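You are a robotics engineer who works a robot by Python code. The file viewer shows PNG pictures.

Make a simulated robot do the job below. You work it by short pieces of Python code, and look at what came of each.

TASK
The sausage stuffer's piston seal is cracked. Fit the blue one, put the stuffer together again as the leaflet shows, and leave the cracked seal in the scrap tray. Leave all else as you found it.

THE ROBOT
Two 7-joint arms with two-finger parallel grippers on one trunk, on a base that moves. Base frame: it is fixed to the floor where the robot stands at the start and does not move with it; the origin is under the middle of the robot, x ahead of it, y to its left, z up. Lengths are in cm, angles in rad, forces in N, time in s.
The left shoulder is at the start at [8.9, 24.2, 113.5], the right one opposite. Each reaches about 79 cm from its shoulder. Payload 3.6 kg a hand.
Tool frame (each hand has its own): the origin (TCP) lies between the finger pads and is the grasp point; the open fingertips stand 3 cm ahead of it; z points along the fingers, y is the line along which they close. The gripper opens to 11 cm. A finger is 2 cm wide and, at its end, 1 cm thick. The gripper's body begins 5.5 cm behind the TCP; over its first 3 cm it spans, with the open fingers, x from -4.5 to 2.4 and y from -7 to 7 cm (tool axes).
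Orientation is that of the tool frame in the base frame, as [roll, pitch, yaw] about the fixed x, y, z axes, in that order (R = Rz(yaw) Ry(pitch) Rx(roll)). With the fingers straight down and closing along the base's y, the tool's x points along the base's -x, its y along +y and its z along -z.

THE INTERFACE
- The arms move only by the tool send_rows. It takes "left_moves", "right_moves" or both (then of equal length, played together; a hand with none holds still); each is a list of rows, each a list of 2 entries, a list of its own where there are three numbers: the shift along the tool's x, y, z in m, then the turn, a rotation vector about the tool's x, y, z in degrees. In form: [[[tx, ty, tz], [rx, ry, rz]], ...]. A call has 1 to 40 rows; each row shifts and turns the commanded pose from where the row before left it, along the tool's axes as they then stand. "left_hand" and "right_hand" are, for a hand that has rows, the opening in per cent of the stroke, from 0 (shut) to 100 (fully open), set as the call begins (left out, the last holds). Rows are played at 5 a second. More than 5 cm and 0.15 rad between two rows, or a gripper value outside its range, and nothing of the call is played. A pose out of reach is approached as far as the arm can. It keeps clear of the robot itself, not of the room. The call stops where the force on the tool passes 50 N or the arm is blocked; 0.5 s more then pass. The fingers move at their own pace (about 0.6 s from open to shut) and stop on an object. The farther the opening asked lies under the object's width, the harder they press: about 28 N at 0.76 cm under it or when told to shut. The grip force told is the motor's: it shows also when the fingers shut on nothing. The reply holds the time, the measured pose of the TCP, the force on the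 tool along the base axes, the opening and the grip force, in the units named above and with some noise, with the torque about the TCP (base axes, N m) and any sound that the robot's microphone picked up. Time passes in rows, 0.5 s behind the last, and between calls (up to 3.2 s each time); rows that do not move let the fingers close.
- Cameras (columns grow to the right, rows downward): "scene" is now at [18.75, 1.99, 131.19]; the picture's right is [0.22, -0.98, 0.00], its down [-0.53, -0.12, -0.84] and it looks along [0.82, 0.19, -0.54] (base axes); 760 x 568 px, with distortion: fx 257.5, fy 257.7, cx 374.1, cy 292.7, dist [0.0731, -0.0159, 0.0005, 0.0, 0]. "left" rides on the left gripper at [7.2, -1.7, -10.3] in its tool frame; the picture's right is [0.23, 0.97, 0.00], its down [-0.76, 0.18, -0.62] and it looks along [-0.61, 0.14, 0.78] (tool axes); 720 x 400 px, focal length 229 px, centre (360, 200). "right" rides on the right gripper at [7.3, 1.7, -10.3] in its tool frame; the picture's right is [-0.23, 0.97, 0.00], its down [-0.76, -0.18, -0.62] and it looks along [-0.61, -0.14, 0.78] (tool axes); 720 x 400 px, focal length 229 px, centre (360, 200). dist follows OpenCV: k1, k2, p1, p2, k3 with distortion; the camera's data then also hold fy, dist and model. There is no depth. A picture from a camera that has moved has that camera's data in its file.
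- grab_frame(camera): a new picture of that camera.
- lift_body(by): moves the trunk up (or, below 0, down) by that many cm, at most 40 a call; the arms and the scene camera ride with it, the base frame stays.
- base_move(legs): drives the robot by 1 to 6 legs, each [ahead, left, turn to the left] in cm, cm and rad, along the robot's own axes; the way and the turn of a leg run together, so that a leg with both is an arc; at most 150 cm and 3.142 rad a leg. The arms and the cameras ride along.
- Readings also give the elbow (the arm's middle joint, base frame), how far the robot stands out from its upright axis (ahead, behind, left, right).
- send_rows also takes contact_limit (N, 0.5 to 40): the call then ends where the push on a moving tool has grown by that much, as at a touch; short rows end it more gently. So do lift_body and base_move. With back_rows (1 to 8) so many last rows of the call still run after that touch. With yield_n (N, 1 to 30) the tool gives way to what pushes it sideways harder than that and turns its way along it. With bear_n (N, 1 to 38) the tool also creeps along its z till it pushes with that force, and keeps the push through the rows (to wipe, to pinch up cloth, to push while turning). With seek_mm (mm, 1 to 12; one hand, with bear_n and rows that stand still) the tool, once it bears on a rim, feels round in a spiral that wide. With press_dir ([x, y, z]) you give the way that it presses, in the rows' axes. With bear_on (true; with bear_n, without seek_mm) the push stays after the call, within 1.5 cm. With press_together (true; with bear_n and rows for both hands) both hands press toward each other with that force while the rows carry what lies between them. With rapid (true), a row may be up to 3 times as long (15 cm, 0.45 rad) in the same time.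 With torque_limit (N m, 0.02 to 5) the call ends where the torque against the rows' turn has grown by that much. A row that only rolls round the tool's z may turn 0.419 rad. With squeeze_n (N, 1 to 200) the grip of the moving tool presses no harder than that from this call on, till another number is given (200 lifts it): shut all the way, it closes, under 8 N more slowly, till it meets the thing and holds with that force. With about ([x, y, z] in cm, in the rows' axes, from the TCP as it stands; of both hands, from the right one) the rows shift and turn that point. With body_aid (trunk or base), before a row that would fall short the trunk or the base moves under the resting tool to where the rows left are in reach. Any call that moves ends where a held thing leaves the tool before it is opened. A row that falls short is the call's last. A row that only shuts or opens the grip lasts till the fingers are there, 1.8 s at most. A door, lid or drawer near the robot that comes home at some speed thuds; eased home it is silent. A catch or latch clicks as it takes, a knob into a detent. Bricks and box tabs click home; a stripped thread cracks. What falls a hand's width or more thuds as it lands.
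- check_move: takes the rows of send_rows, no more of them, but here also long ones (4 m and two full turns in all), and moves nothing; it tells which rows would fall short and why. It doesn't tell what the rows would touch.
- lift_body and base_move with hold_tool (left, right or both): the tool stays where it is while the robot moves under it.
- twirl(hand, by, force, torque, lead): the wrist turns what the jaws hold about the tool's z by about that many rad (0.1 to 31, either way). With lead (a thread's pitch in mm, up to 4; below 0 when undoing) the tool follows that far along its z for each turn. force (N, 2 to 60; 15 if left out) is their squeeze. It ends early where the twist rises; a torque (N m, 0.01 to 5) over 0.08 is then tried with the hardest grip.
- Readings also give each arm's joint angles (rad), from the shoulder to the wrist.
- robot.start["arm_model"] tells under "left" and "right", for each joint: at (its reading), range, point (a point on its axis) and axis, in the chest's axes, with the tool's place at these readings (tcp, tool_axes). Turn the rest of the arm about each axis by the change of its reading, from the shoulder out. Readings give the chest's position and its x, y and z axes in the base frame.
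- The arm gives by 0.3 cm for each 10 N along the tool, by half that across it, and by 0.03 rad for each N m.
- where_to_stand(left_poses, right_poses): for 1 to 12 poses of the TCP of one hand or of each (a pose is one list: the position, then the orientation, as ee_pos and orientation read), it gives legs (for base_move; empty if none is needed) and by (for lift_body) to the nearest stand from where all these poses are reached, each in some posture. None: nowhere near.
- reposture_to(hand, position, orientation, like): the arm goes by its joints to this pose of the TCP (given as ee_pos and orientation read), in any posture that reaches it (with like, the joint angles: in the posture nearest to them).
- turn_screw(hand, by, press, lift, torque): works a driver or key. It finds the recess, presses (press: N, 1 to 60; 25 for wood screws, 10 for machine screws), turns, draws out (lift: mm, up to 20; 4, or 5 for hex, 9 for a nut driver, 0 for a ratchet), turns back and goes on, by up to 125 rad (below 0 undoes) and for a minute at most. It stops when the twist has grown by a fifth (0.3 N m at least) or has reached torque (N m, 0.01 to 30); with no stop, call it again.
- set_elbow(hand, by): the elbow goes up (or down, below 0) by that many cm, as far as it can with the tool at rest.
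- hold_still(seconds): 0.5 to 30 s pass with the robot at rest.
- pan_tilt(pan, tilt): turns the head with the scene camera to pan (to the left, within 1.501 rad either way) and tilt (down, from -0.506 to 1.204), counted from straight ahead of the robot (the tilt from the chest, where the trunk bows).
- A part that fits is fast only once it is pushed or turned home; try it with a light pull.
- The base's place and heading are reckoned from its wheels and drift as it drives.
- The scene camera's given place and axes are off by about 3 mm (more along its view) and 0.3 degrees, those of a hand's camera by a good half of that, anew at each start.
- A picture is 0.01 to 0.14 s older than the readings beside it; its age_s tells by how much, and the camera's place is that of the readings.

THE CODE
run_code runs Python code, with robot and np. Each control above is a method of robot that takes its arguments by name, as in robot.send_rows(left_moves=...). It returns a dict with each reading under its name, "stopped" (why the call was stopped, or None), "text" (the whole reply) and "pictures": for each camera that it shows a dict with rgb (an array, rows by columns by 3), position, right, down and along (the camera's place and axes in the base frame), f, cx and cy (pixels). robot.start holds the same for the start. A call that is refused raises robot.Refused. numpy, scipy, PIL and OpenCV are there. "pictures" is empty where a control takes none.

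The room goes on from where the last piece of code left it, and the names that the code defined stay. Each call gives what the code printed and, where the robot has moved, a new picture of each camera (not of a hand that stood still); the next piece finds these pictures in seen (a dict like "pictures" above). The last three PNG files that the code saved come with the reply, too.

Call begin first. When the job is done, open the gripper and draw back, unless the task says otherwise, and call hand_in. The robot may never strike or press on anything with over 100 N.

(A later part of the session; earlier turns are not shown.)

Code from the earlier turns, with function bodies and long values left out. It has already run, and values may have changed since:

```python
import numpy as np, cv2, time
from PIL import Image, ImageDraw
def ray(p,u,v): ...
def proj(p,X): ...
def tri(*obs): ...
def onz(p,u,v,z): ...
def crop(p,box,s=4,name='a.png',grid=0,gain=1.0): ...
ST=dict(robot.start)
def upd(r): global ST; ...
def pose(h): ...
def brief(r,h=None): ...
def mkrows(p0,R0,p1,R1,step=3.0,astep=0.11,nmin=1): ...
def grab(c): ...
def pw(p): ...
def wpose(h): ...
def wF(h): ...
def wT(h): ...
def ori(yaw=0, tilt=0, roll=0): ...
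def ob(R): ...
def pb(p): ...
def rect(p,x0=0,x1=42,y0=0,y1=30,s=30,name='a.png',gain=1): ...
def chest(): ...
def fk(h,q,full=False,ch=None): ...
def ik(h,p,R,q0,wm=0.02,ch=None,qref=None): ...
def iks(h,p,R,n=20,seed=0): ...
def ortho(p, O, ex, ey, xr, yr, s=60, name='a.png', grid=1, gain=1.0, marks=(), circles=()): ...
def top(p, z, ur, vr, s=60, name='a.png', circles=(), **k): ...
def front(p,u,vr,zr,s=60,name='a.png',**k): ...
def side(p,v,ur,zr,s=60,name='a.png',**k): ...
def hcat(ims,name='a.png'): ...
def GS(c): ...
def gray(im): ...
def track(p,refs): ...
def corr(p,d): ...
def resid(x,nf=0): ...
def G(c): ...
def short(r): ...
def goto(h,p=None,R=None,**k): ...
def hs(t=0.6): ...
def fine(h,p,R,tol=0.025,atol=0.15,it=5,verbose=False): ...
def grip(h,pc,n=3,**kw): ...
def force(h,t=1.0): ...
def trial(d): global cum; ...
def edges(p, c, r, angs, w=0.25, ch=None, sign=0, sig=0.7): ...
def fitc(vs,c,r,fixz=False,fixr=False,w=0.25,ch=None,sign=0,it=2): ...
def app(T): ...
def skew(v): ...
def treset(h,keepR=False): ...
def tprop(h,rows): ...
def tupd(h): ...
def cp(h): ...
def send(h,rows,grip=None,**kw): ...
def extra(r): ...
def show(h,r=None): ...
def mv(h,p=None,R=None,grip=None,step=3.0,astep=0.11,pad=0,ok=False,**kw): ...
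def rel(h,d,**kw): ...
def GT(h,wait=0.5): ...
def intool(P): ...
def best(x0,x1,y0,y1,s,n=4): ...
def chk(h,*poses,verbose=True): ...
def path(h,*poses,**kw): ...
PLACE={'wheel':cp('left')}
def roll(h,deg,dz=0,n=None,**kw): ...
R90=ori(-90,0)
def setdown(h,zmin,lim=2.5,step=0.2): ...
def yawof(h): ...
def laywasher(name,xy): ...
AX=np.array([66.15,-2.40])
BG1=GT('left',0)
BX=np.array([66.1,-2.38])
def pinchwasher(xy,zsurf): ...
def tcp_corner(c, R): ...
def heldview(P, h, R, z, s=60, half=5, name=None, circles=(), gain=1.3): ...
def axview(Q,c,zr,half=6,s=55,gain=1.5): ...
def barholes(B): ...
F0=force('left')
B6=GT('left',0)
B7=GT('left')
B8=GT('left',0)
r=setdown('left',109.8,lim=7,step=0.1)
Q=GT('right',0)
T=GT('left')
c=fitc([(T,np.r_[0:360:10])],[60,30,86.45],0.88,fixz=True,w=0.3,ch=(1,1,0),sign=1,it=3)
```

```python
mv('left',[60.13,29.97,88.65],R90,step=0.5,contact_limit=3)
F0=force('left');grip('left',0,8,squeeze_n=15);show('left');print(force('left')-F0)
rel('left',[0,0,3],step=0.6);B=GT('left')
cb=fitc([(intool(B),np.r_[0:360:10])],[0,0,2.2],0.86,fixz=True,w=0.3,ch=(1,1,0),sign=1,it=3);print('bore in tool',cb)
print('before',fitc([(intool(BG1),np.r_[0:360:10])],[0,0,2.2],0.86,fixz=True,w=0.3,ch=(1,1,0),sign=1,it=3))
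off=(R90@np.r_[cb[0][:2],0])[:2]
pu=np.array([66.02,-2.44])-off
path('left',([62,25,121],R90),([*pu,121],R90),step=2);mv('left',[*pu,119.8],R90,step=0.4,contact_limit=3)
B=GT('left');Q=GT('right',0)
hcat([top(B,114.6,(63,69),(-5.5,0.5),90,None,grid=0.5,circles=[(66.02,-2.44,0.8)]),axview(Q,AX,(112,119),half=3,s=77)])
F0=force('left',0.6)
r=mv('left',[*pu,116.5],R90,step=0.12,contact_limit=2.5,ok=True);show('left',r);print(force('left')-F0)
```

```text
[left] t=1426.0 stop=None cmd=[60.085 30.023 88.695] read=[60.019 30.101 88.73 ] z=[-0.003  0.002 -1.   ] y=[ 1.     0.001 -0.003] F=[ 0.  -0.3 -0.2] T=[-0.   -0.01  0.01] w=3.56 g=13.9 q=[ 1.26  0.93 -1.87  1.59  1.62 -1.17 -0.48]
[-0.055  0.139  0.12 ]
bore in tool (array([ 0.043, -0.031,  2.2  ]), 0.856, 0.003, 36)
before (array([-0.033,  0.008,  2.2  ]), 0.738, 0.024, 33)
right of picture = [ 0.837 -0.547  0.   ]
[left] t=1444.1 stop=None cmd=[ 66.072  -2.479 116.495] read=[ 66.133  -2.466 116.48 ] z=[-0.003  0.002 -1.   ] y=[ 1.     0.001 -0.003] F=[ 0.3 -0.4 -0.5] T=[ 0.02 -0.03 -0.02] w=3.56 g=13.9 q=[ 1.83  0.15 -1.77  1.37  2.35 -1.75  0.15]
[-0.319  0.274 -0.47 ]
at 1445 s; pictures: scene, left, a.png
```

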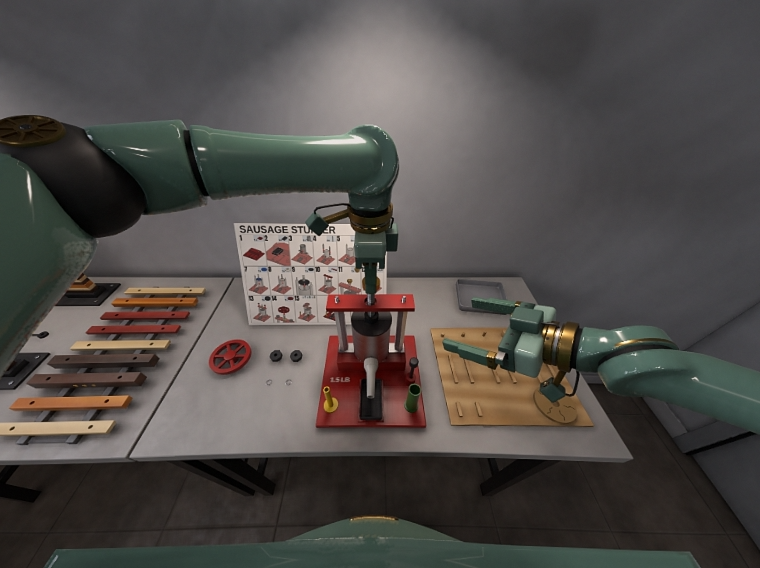

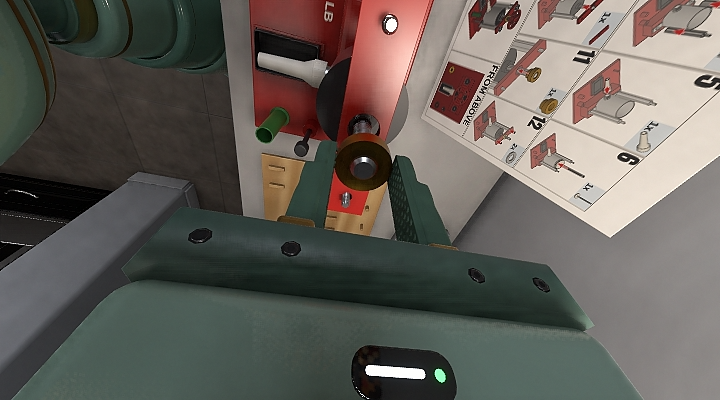

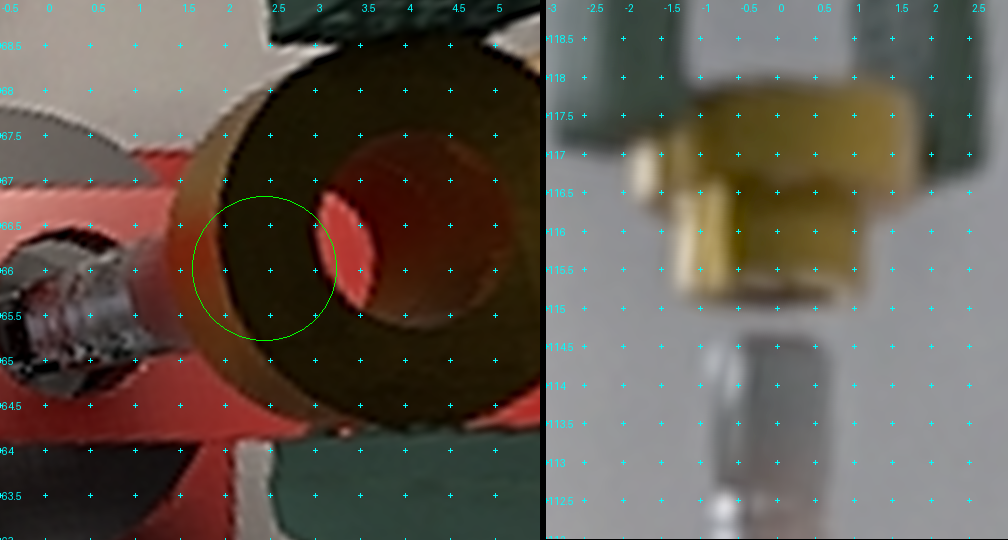

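```python
r=mv('left',[66.14,-2.39,113.4],R90,step=0.2,contact_limit=3,ok=True);show('left',r);print(force('left')-F0)
r=setdown('left',111.2,lim=3.5,step=0.1);print(force('left')-F0)
B=GT('left');Q=GT('right',0)
hcat([top(B,109.5,(63,69),(-5.5,0.5),90,None,grid=0.5),axview(Q,AX,(106,113),half=3.5,s=77)])
```

```text
[left] t=1448.7 stop=None cmd=[ 66.148  -2.405 113.368] read=[ 66.177  -2.457 113.26 ] z=[-0.003  0.002 -1.   ] y=[ 1.     0.001 -0.003] F=[-0.8 -0.4 -1. ] T=[0.   0.05 0.04] w=3.56 g=14.1 q=[ 1.77  0.15 -1.79  1.37  2.27 -1.7   0.14]
[-0.799 -0.383 -0.48 ]
[left] t=1453.8 stop=stopped in row 18 (left hand): the force on the tool changed by as much as was asked; the commanded pose now lies on the row's line, as far along as the tool got cmd=[ 66.075  -2.45  112.06 ] read=[ 66.075  -2.45  112.06 ] z=[-0.003  0.002 -1.   ] y=[ 1.     0.001 -0.003] F=[-0.8 -0.6 -0.8] T=[-0.03  0.02  0.  ] w=3.56 g=14.1 q=[ 1.74  0.15 -1.8   1.37  2.24 -1.67  0.13]
    stopped in row 18 (left hand) : the force on the tool changed by as much as was asked; the commanded pose now lies on the row's line, as far along as the tool got
[-0.564 -0.509 -0.74 ]
right of picture = [ 0.837 -0.547  0.   ]
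at 1455 s; pictures: scene, left, a.png
```

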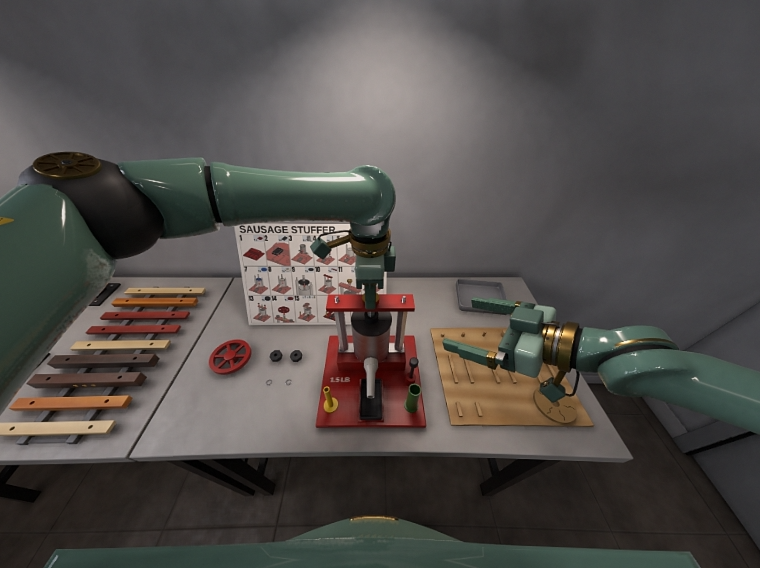

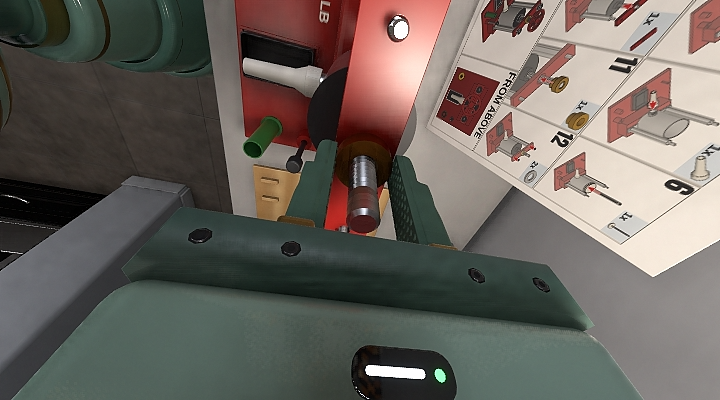

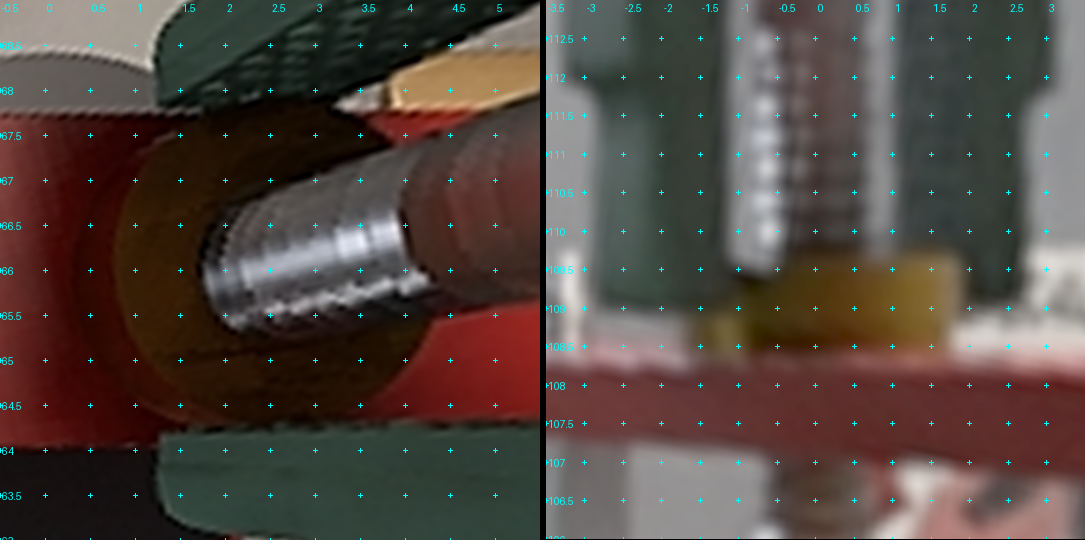

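```python
import inspect
print(cp('left'))
print(PLACE)
```

```text
(array([ 66.075,  -2.45 , 112.06 ]), array([[-0.,  1., -0.],
       [ 1.,  0.,  0.],
       [ 0., -0., -1.]]))
{'wheel': (array([66.999, 35.957, 87.059]), array([[ 0.,  1.,  0.],
       [ 1., -0., -0.],
       [-0.,  0., -1.]])), 'knobL': (array([67.068, 24.036, 87.35 ]), array([[ 0.   ,  1.   ,  0.001],
       [ 1.   , -0.   , -0.002],
       [-0.002,  0.001, -1.   ]])), 'knobR': (array([67.002, 18.373, 87.25 ]), array([[ 0.,  1.,  0.],
       [ 1., -0.,  0.],
       [ 0.,  0., -1.]])), 'washR': (array([59.952, 19.057, 87.   ]), array([[ 0.,  1., -0.],
       [ 1., -0., -0.],
       [-0., -0., -1.]])), 'bush': (array([60.057, 29.977, 88.66 ]), array([[ 0.,  1.,  0.],
       [ 1., -0., -0.],
       [-0.,  0., -1.]])), 'bar': (array([52.067, 28.171, 86.99 ]), array([[ 0.,  1.,  0.],
       [ 1., -0., -0.],
       [-0.,  0., -1.]])), 'washL': (array([60.215, 24.149, 87.01 ]), array([[-0.,  1., -0.],
       [ 1.,  0.,  0.],
       [ 0., -0., -1.]])), 'lid': (array([56.297, 41.435, 87.86 ]), array([[-0.707,  0.   ,  0.707],
       [ 0.   ,  1.   ,  0.   ],
       [-0.707,  0.   , -0.707]])), 'rod': (array([ 63.761, -46.915, 108.24 ]), array([[ 0., -1., -0.],
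       [-1., -0., -0.],
       [ 0.,  0., -1.]])), 'plate': (array([ 53.528, -34.257,  88.43 ]), array([[-0.707, -0.   ,  0.707],
       [-0.   ,  1.   ,  0.   ],
       [-0.707,  0.   , -0.707]])), 'old': (array([ 53.41 , -45.452,  87.87 ]), array([[-0.707,  0.   ,  0.707],
       [ 0.   ,  1.   ,  0.   ],
       [-0.707,  0.   , -0.707]]))}
at 1455 s; pictures: none, as the robot has not moved
```

```python
F0=force('left',0.8);print(F0)
r=rel('left',[0,0,-0.5],step=0.1,contact_limit=8,ok=True);show('left',r);print(force('left',0.8),cp('left')[0],wpose('left')[0])
P=GT('right');
crop(P,None) if False else None
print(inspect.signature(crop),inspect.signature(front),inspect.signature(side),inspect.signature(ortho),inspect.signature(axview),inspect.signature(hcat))
```

```text
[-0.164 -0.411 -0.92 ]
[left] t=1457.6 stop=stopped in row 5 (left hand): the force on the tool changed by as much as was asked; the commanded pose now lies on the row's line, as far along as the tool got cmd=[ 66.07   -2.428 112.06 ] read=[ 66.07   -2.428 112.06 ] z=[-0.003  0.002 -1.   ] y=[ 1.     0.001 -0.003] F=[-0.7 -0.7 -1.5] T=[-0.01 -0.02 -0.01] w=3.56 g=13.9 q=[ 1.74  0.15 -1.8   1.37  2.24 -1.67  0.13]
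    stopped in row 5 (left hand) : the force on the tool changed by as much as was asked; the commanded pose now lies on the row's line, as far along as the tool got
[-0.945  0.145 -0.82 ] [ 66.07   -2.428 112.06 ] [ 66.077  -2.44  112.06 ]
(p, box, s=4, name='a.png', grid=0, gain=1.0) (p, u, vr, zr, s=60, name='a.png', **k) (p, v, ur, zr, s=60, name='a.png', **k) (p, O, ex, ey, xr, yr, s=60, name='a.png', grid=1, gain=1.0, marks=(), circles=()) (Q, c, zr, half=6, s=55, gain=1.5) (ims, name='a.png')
at 1459 s; pictures: scene
```

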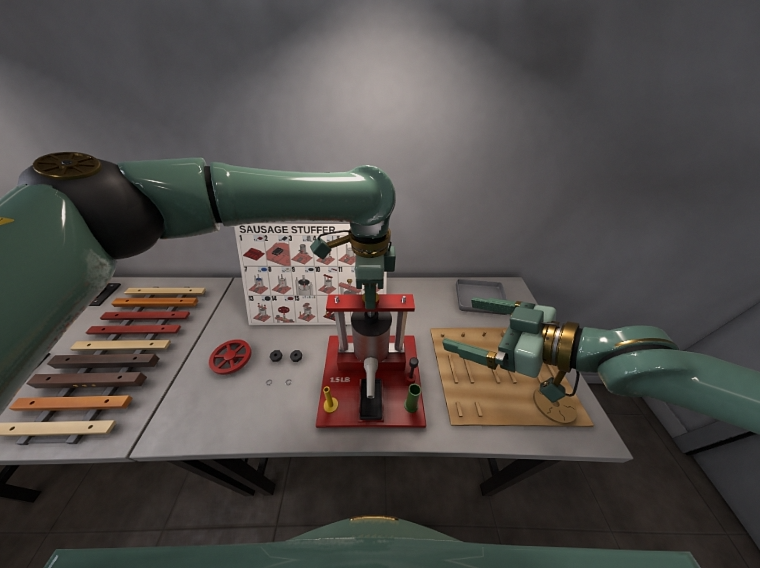

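```python
grip('left',48,5);show('left',hs(0.5))
rel('left',[0,0,6],step=1.0)
Q=GT('right');T=GT('left')
Image.fromarray(Q['rgb']).resize((1440,800),Image.LANCZOS).save('q.png')
Image.fromarray(T['rgb']).resize((1440,800),Image.LANCZOS).save('t.png')
axview(Q,[66.1,-2.4],(106,116),half=5,s=80).save('c.png')
```

```text
[left] t=1460.7 stop=None cmd=[ 66.051  -2.443 112.035] read=[ 66.031  -2.459 112.01 ] z=[-0.003  0.002 -1.   ] y=[ 1.     0.001 -0.003] F=[-0.9 -0.5  1. ] T=[0.01 0.01 0.  ] w=5.23 g=0.0 q=[ 1.74  0.15 -1.8   1.38  2.24 -1.67  0.13]
    left_mean force : [0.21, 0.09, 0.15]
    right_mean force : [-0.18, -0.17, 0.14]
right of picture = [ 0.838 -0.546  0.   ]
at 1463 s; pictures: scene, left, q.png, t.png, c.png
```

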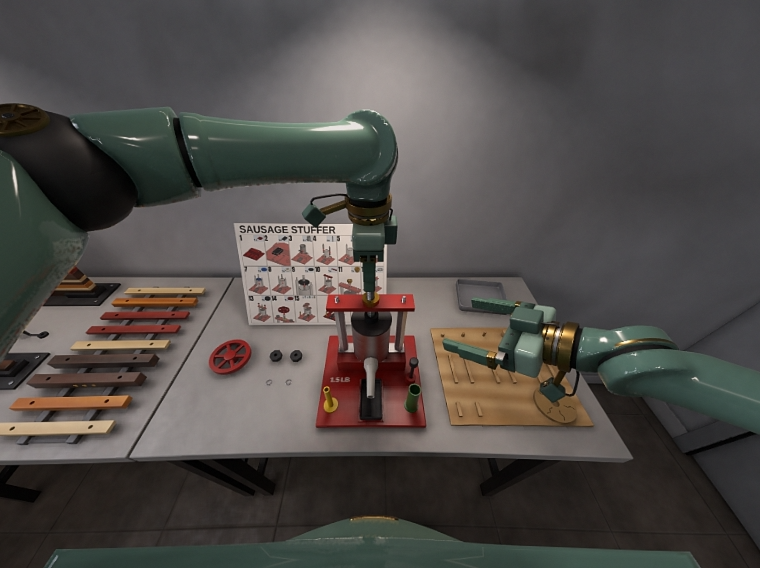

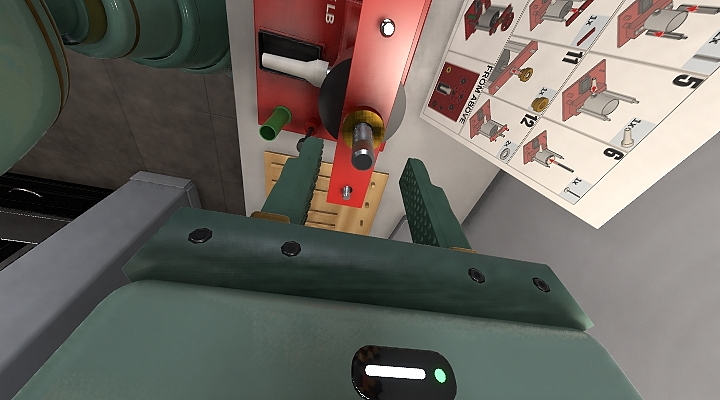

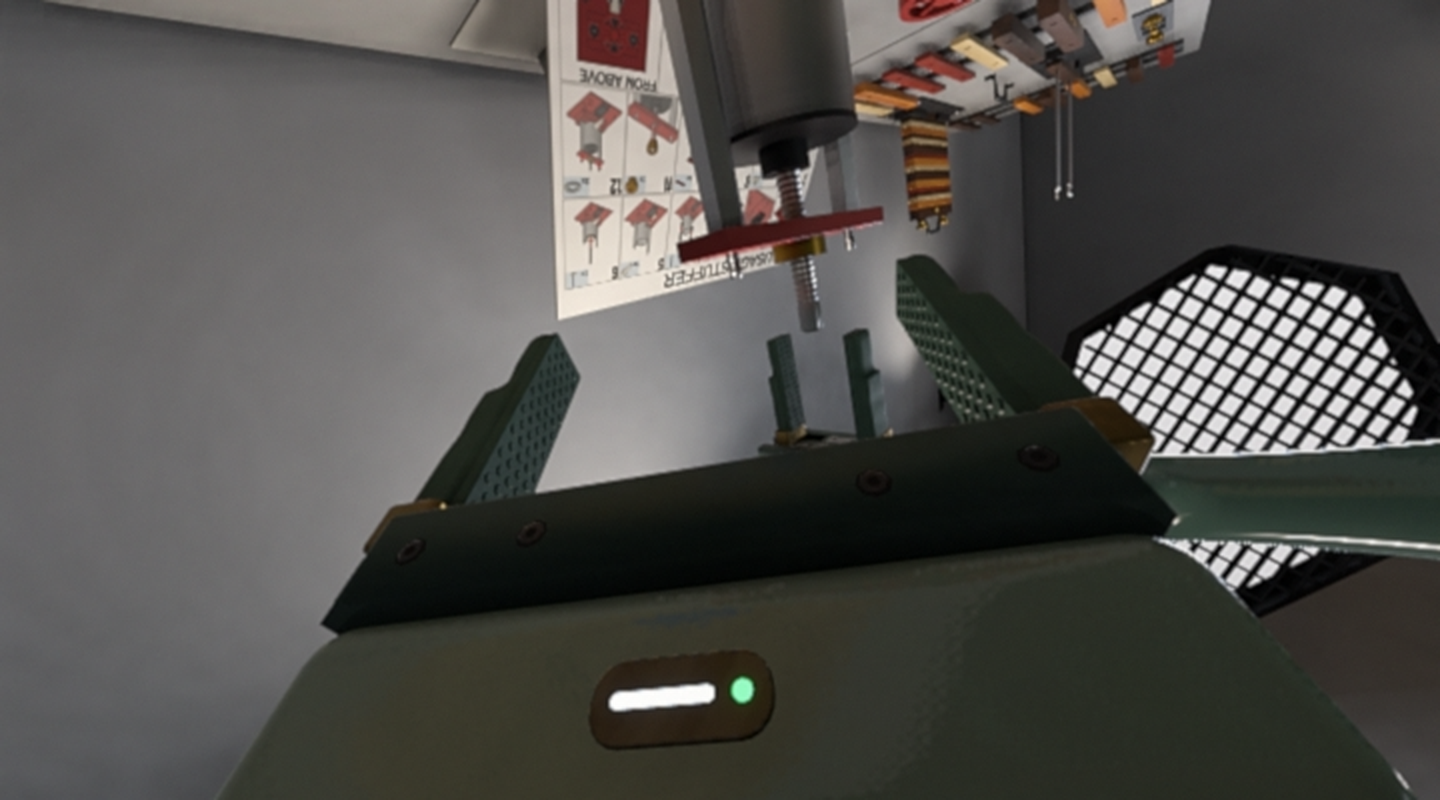

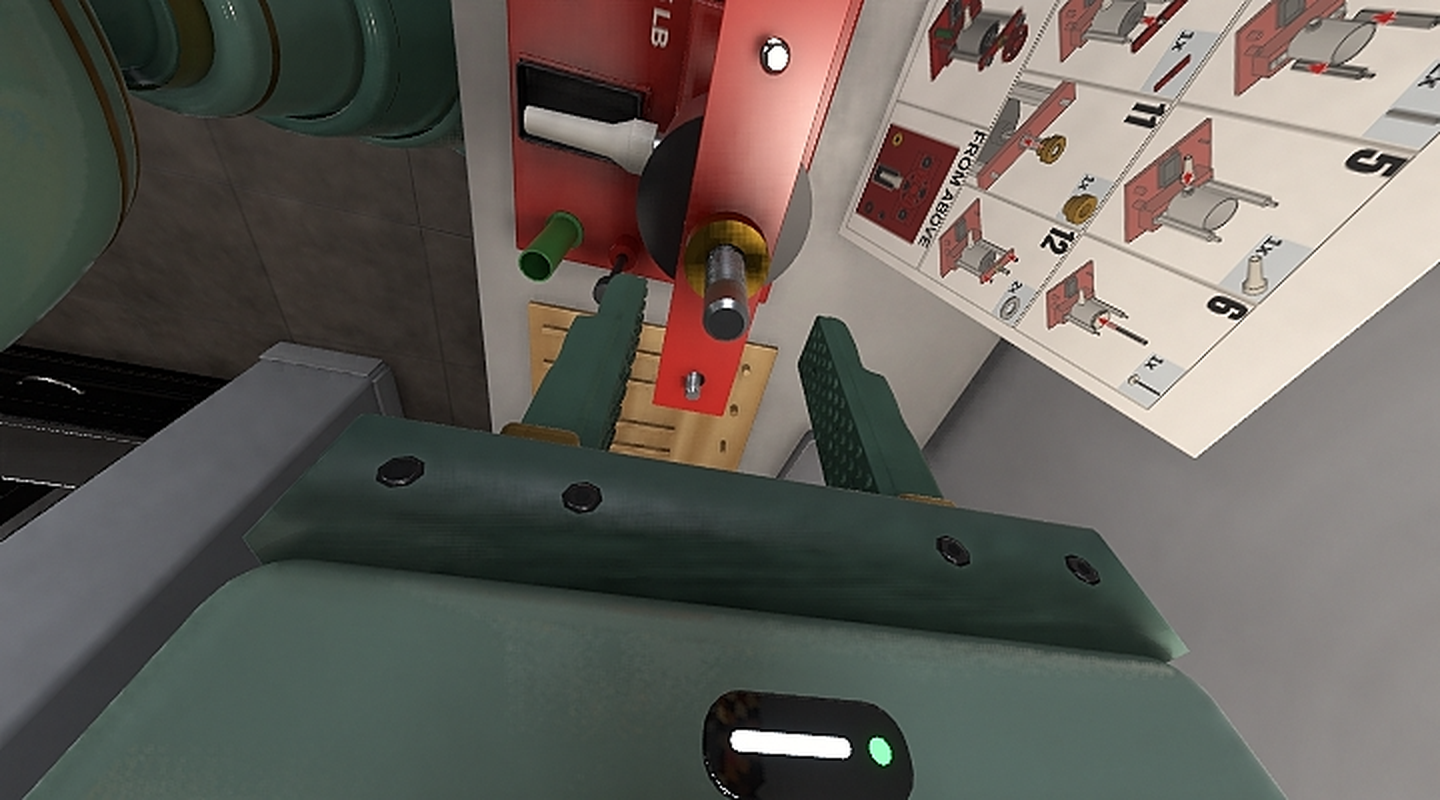

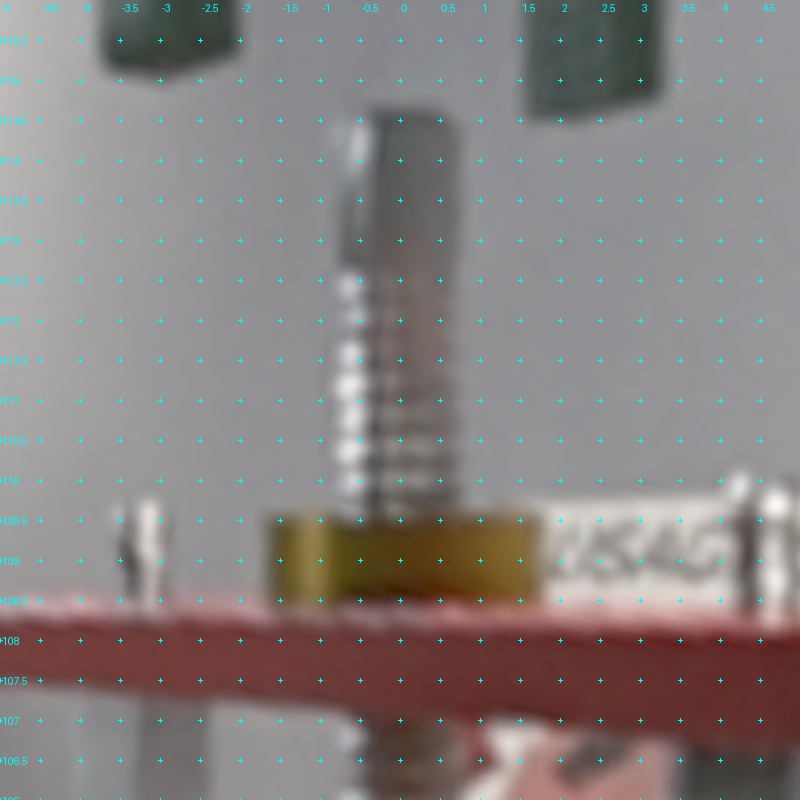

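```python
path('left',([66.07,-2.43,120],R90),([60.05,19.25,120],R90),([60.05,19.25,90],R90),grip=22)
T=GT('left')
top(T,84.16,(58,62),(17.3,21.3),s=160,name='a.png',circles=[(60.05,19.25,0.8),(60.05,19.25,0.43)],grid=0.5)
print(fitc([(T,np.r_[0:360:10])],[60.05,19.25,84.16],0.8,fixz=True,w=0.2))
print(fitc([(T,np.r_[0:360:10])],[60.05,19.25,84.16],0.43,fixz=True,w=0.15))
```

```text
(array([60.003, 19.087, 84.16 ]), 0.773, 0.005, 36)
(array([60.002, 19.082, 84.16 ]), 0.453, 0.003, 36)
at 1469 s; pictures: scene, left, a.png
```

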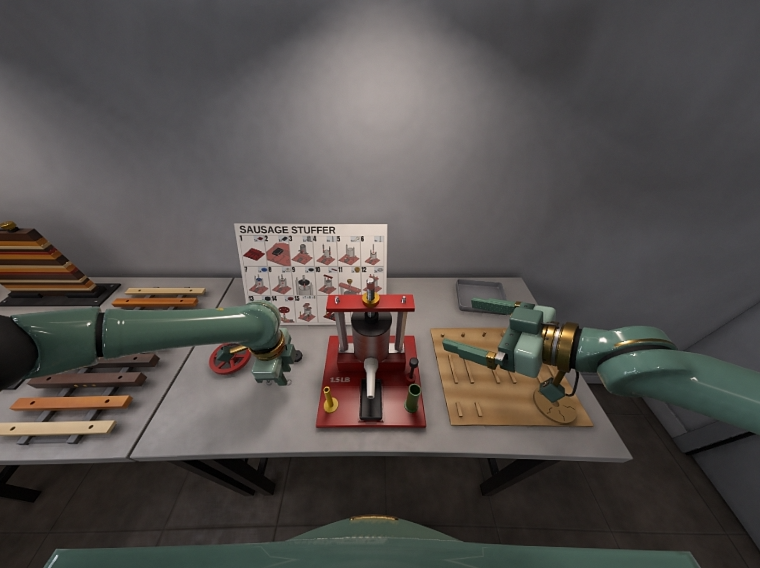

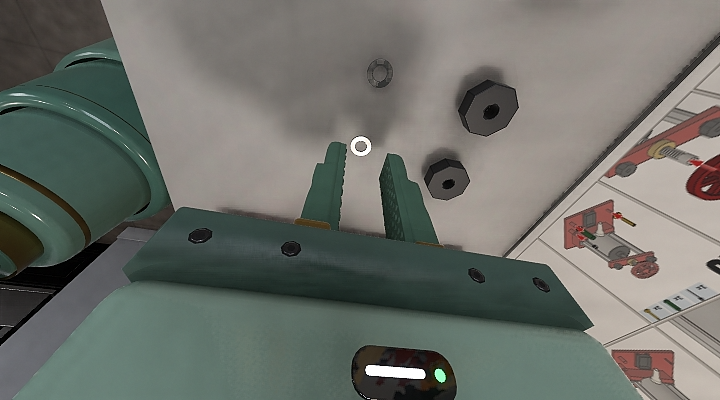

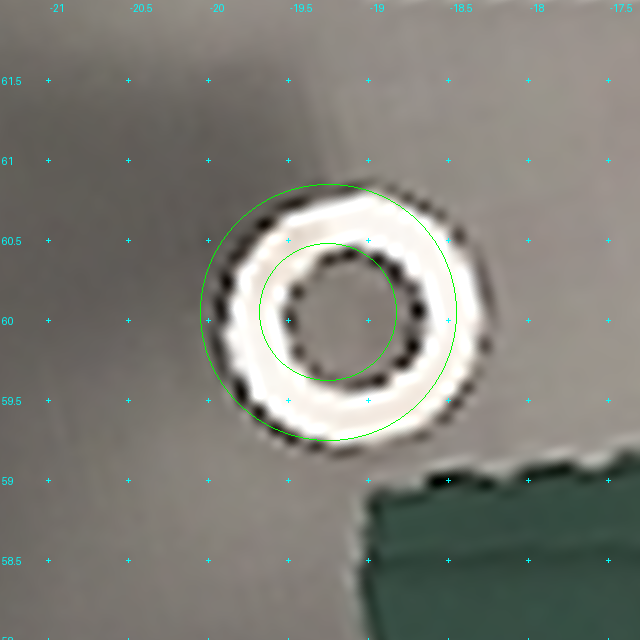

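```python
pinchwasher([60.0,19.12],84.0)
rel('left',[0,0,3],step=0.6)
T=GT('left');q=intool(T)
top(q,2.85,(-2,2),(-2,2),s=160,name='a.png',circles=[(0,0,0.8),(0,0,0.43)],grid=0.5)
print(fitc([(q,np.r_[-70:70:6])],[0,0,2.85],0.8,fixz=True,fixr=True,w=0.2))
print(fitc([(q,np.r_[0:360:10])],[0,0,2.85],0.45,fixz=True,w=0.15))
print(ST['left_gripper_width'])
```

```text
[left] t=1473.4 stop=stopped in row 9 (left hand): the force on the tool changed by as much as was asked; the commanded pose now lies on the row's line, as far along as the tool got cmd=[60.    19.003 86.95 ] read=[60.    19.003 86.95 ] z=[ 0.001  0.003 -1.   ] y=[1.    0.    0.001] F=[-0.1  0.4  1.8] T=[-0.    0.03  0.  ] w=2.46 g=0.0 q=[ 1.2   0.69 -1.85  1.58  1.53 -1.24 -0.19]
    stopped in row 9 (left hand) : the force on the tool changed by as much as was asked; the commanded pose now lies on the row's line, as far along as the tool got
press [-0.643  0.757  1.61 ] w 1.43
w 1.43
(array([ 0.088, -0.061,  2.85 ]), 0.8, 0.007, 24)
(array([ 0.029, -0.02 ,  2.85 ]), 0.436, 0.013, 29)
1.43
at 1481 s; pictures: scene, left, a.png
```

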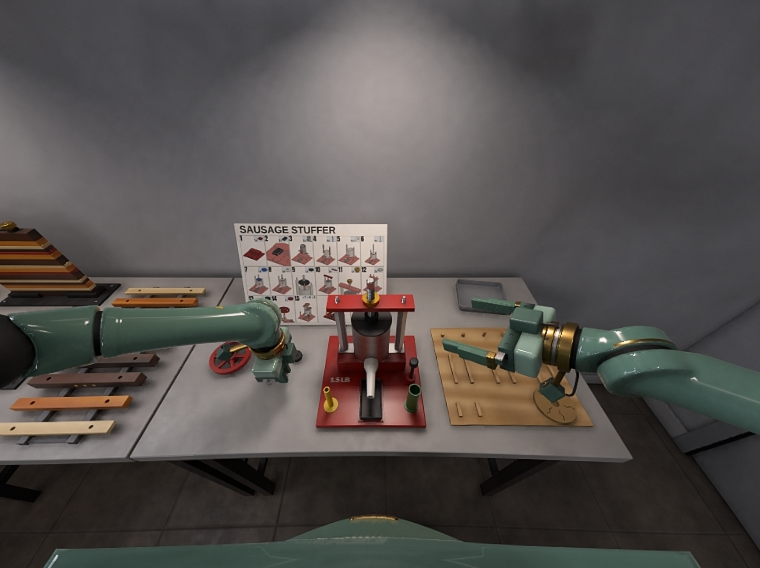

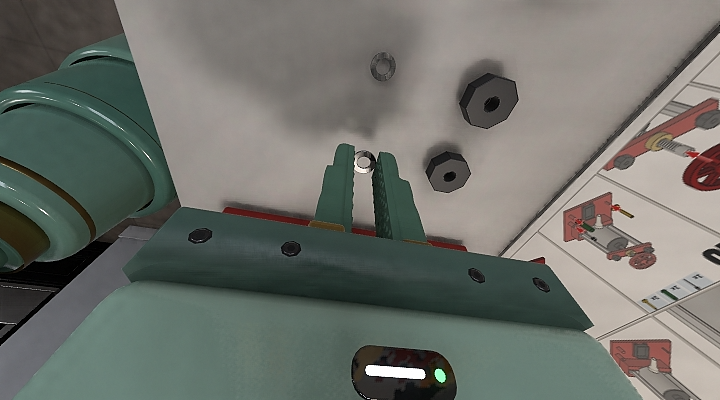

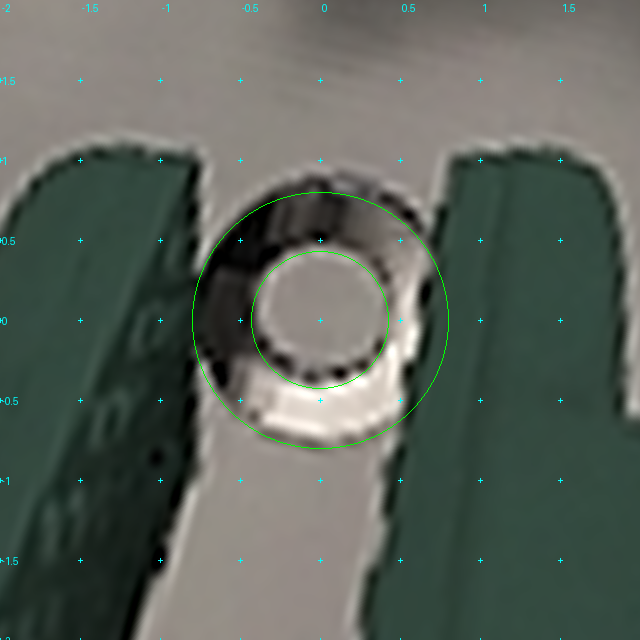

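```python
path('left',([60.0,19.1,120],R90),([66.08,-9.35,120],R90),([66.08,-9.35,115],R90),step=2.0)
T=GT('left');print(ST['left_gripper_width'],cp('left')[0])
a=top(T,109.78,(64,68),(-11.35,-7.35),s=160,name=None,circles=[(66.08,-9.35,0.31),(66.08,-9.35,0.4)],grid=0.5)
Q=GT('right');b=axview(Q,[66.08,-9.35],(107.5,113.5),half=3,s=107)
hcat([a,b],'a.png')
print(fitc([(T,np.r_[0:360:10])],[66.08,-9.35,109.78],0.31,fixz=True,w=0.15))
```

```text
1.44 [ 66.168  -9.349 114.945]
right of picture = [ 0.754 -0.657  0.   ]
(array([ 65.906,  -9.292, 109.78 ]), 0.366, 0.052, 30)
at 1490 s; pictures: scene, left, a.png
```

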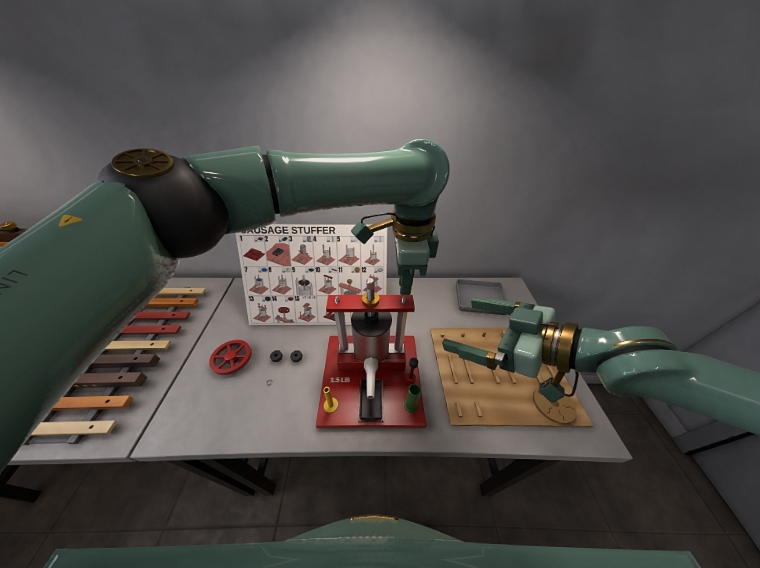

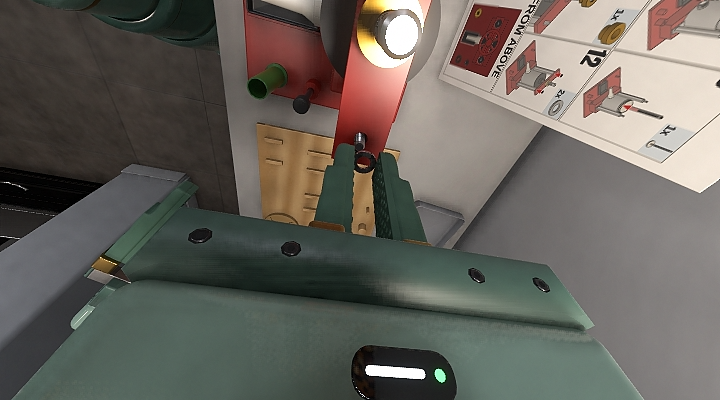

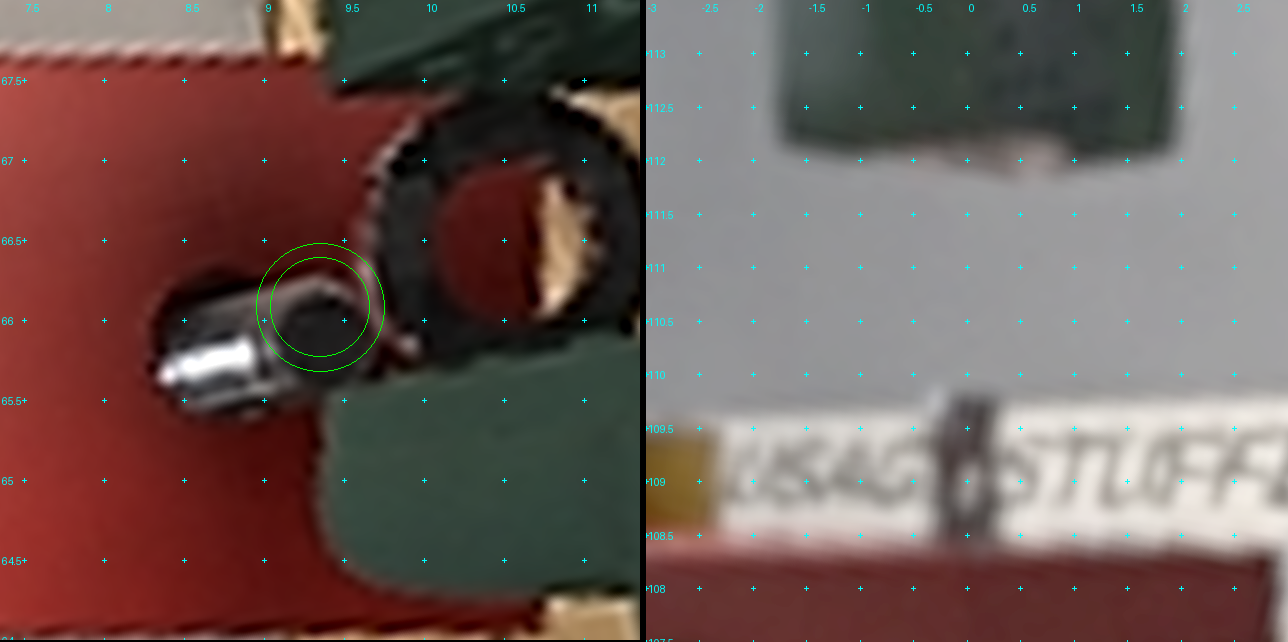

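```python
rel('left',[-0.2,-0.03,-1.7],step=0.4)
def look_stud(c,zs=109.78):
    T=GT('left');Q=GT('right',0);p=cp('left')[0];q=intool(T)
    zt=p[2]-zs
    a=top(q,zt,(-1.5,1.5),(-1.5,1.5),s=200,name=None,circles=[(0,0,0.31),(0,0,0.4)],grid=0.5,gain=1.5)
    b=axview(Q,c,(108,112),half=2.5,s=150)
    hcat([a,b],'a.png');print(p,'stud plane in tool',zt,'w',ST['left_gripper_width'],wpose('left')[0])
    return T,Q
T,Q=look_stud([66.08,-9.35])
```

```text
right of picture = [ 0.754 -0.657  0.   ]
[ 65.994  -9.392 113.288] stud plane in tool 3.507665036377162 w 1.44 [ 66.062  -9.434 113.41 ]
at 1491 s; pictures: scene, left, a.png
```

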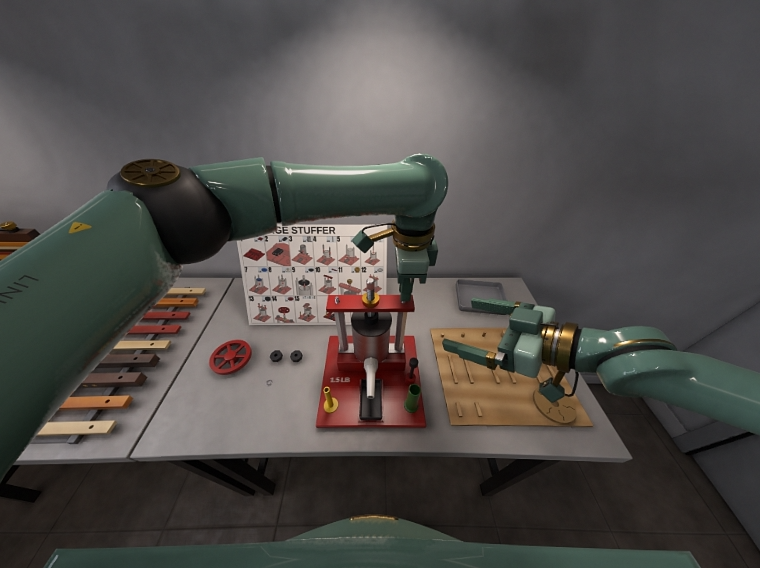

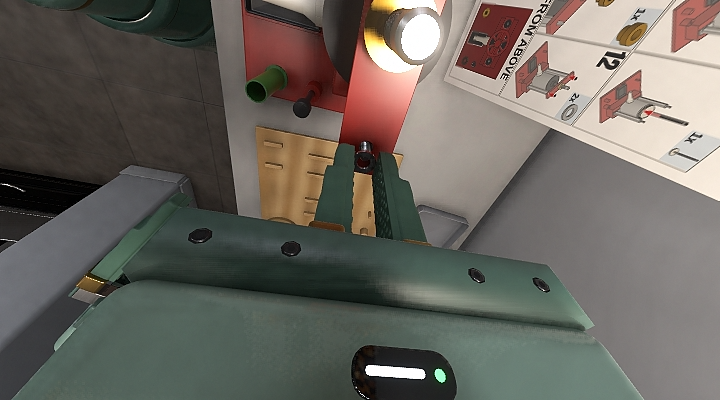

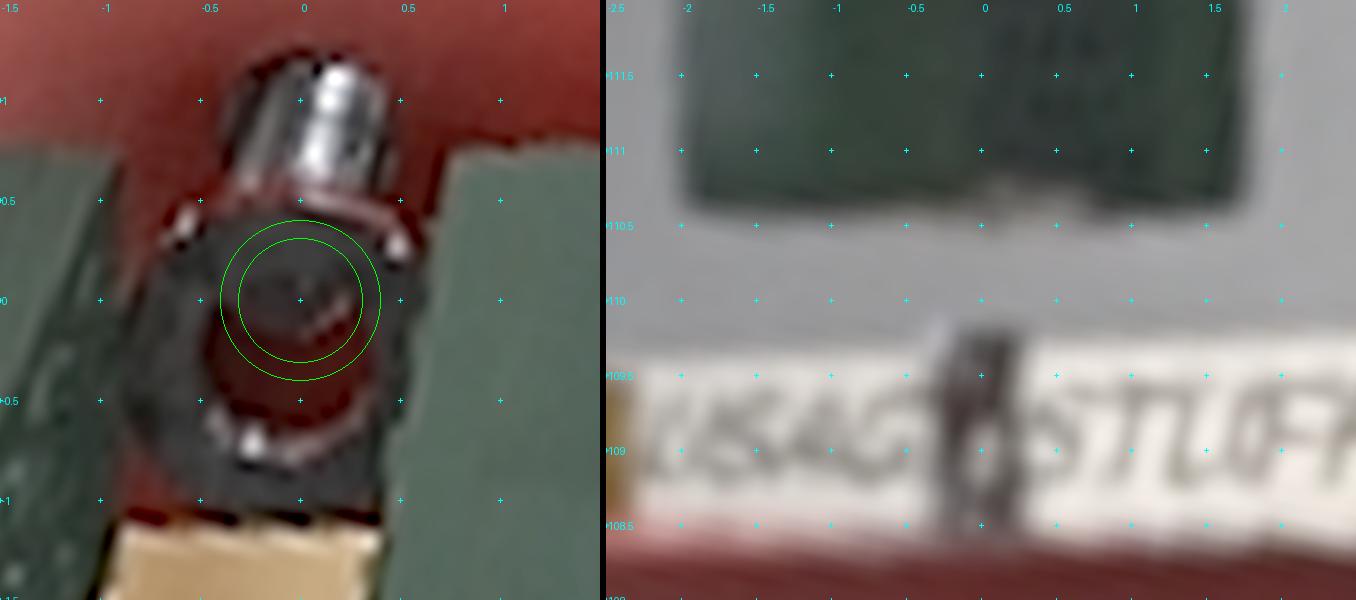

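```python
rel('left',[0.08,0.02,-0.4],step=0.15)
T,Q=look_stud([66.08,-9.35])
```

```text
right of picture = [ 0.754 -0.657  0.   ]
[ 66.071  -9.366 112.941] stud plane in tool 3.1610561815720217 w 1.44 [ 66.057  -9.339 113.18 ]
at 1493 s; pictures: scene, left, a.png
```

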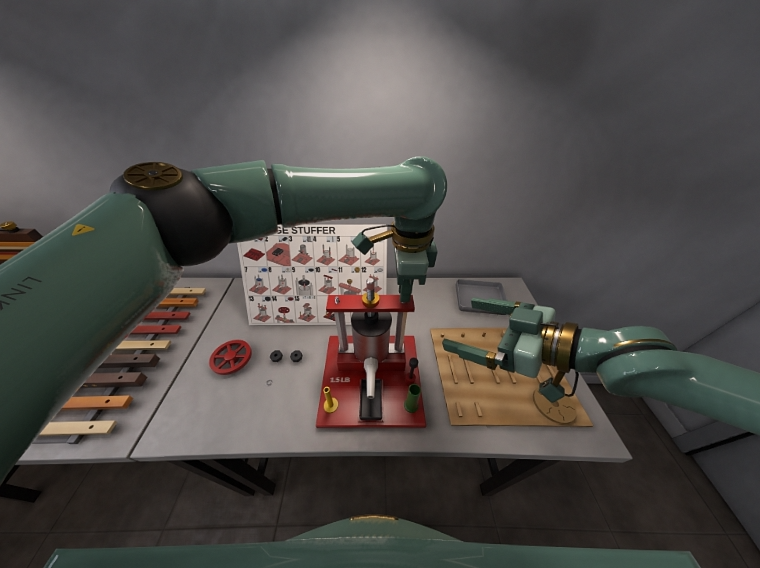

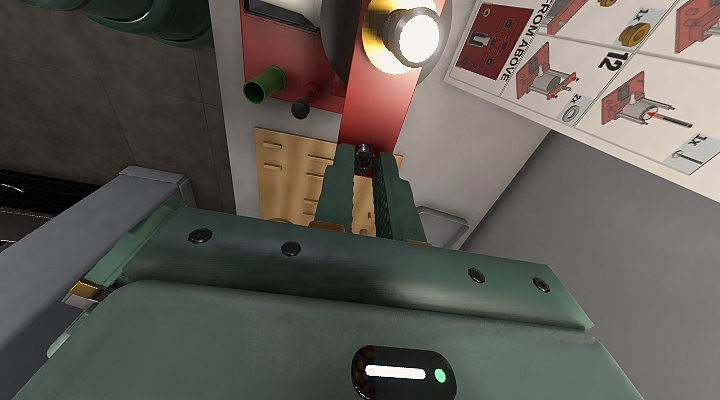

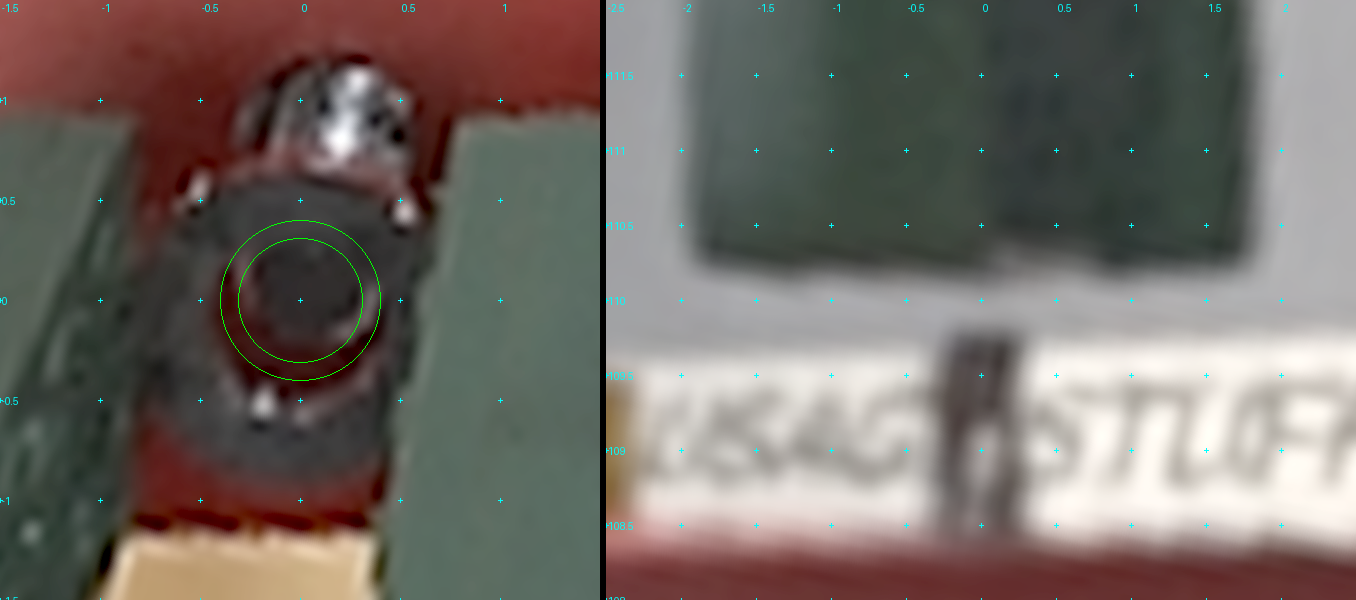

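```python
r=rel('left',[0,0,-0.9],step=0.1,contact_limit=2.5,ok=True);show('left',r)
T,Q=look_stud([66.08,-9.35])
```

```text
[left] t=1495.1 stop=None cmd=[ 66.059  -9.338 112.052] read=[ 66.008  -9.212 112.1  ] z=[-0.003  0.004 -1.   ] y=[ 1.     0.001 -0.003] F=[-0.4 -0.8  0. ] T=[-0.03  0.01  0.01] w=1.44 g=9.1 q=[ 1.7  -0.07 -1.75  1.14  2.26 -1.73  0.15]
right of picture = [ 0.754 -0.657  0.   ]
[ 66.059  -9.338 112.052] stud plane in tool 2.2720715910108424 w 1.44 [ 65.999  -9.209 112.1  ]
at 1496 s; pictures: scene, left, a.png
```

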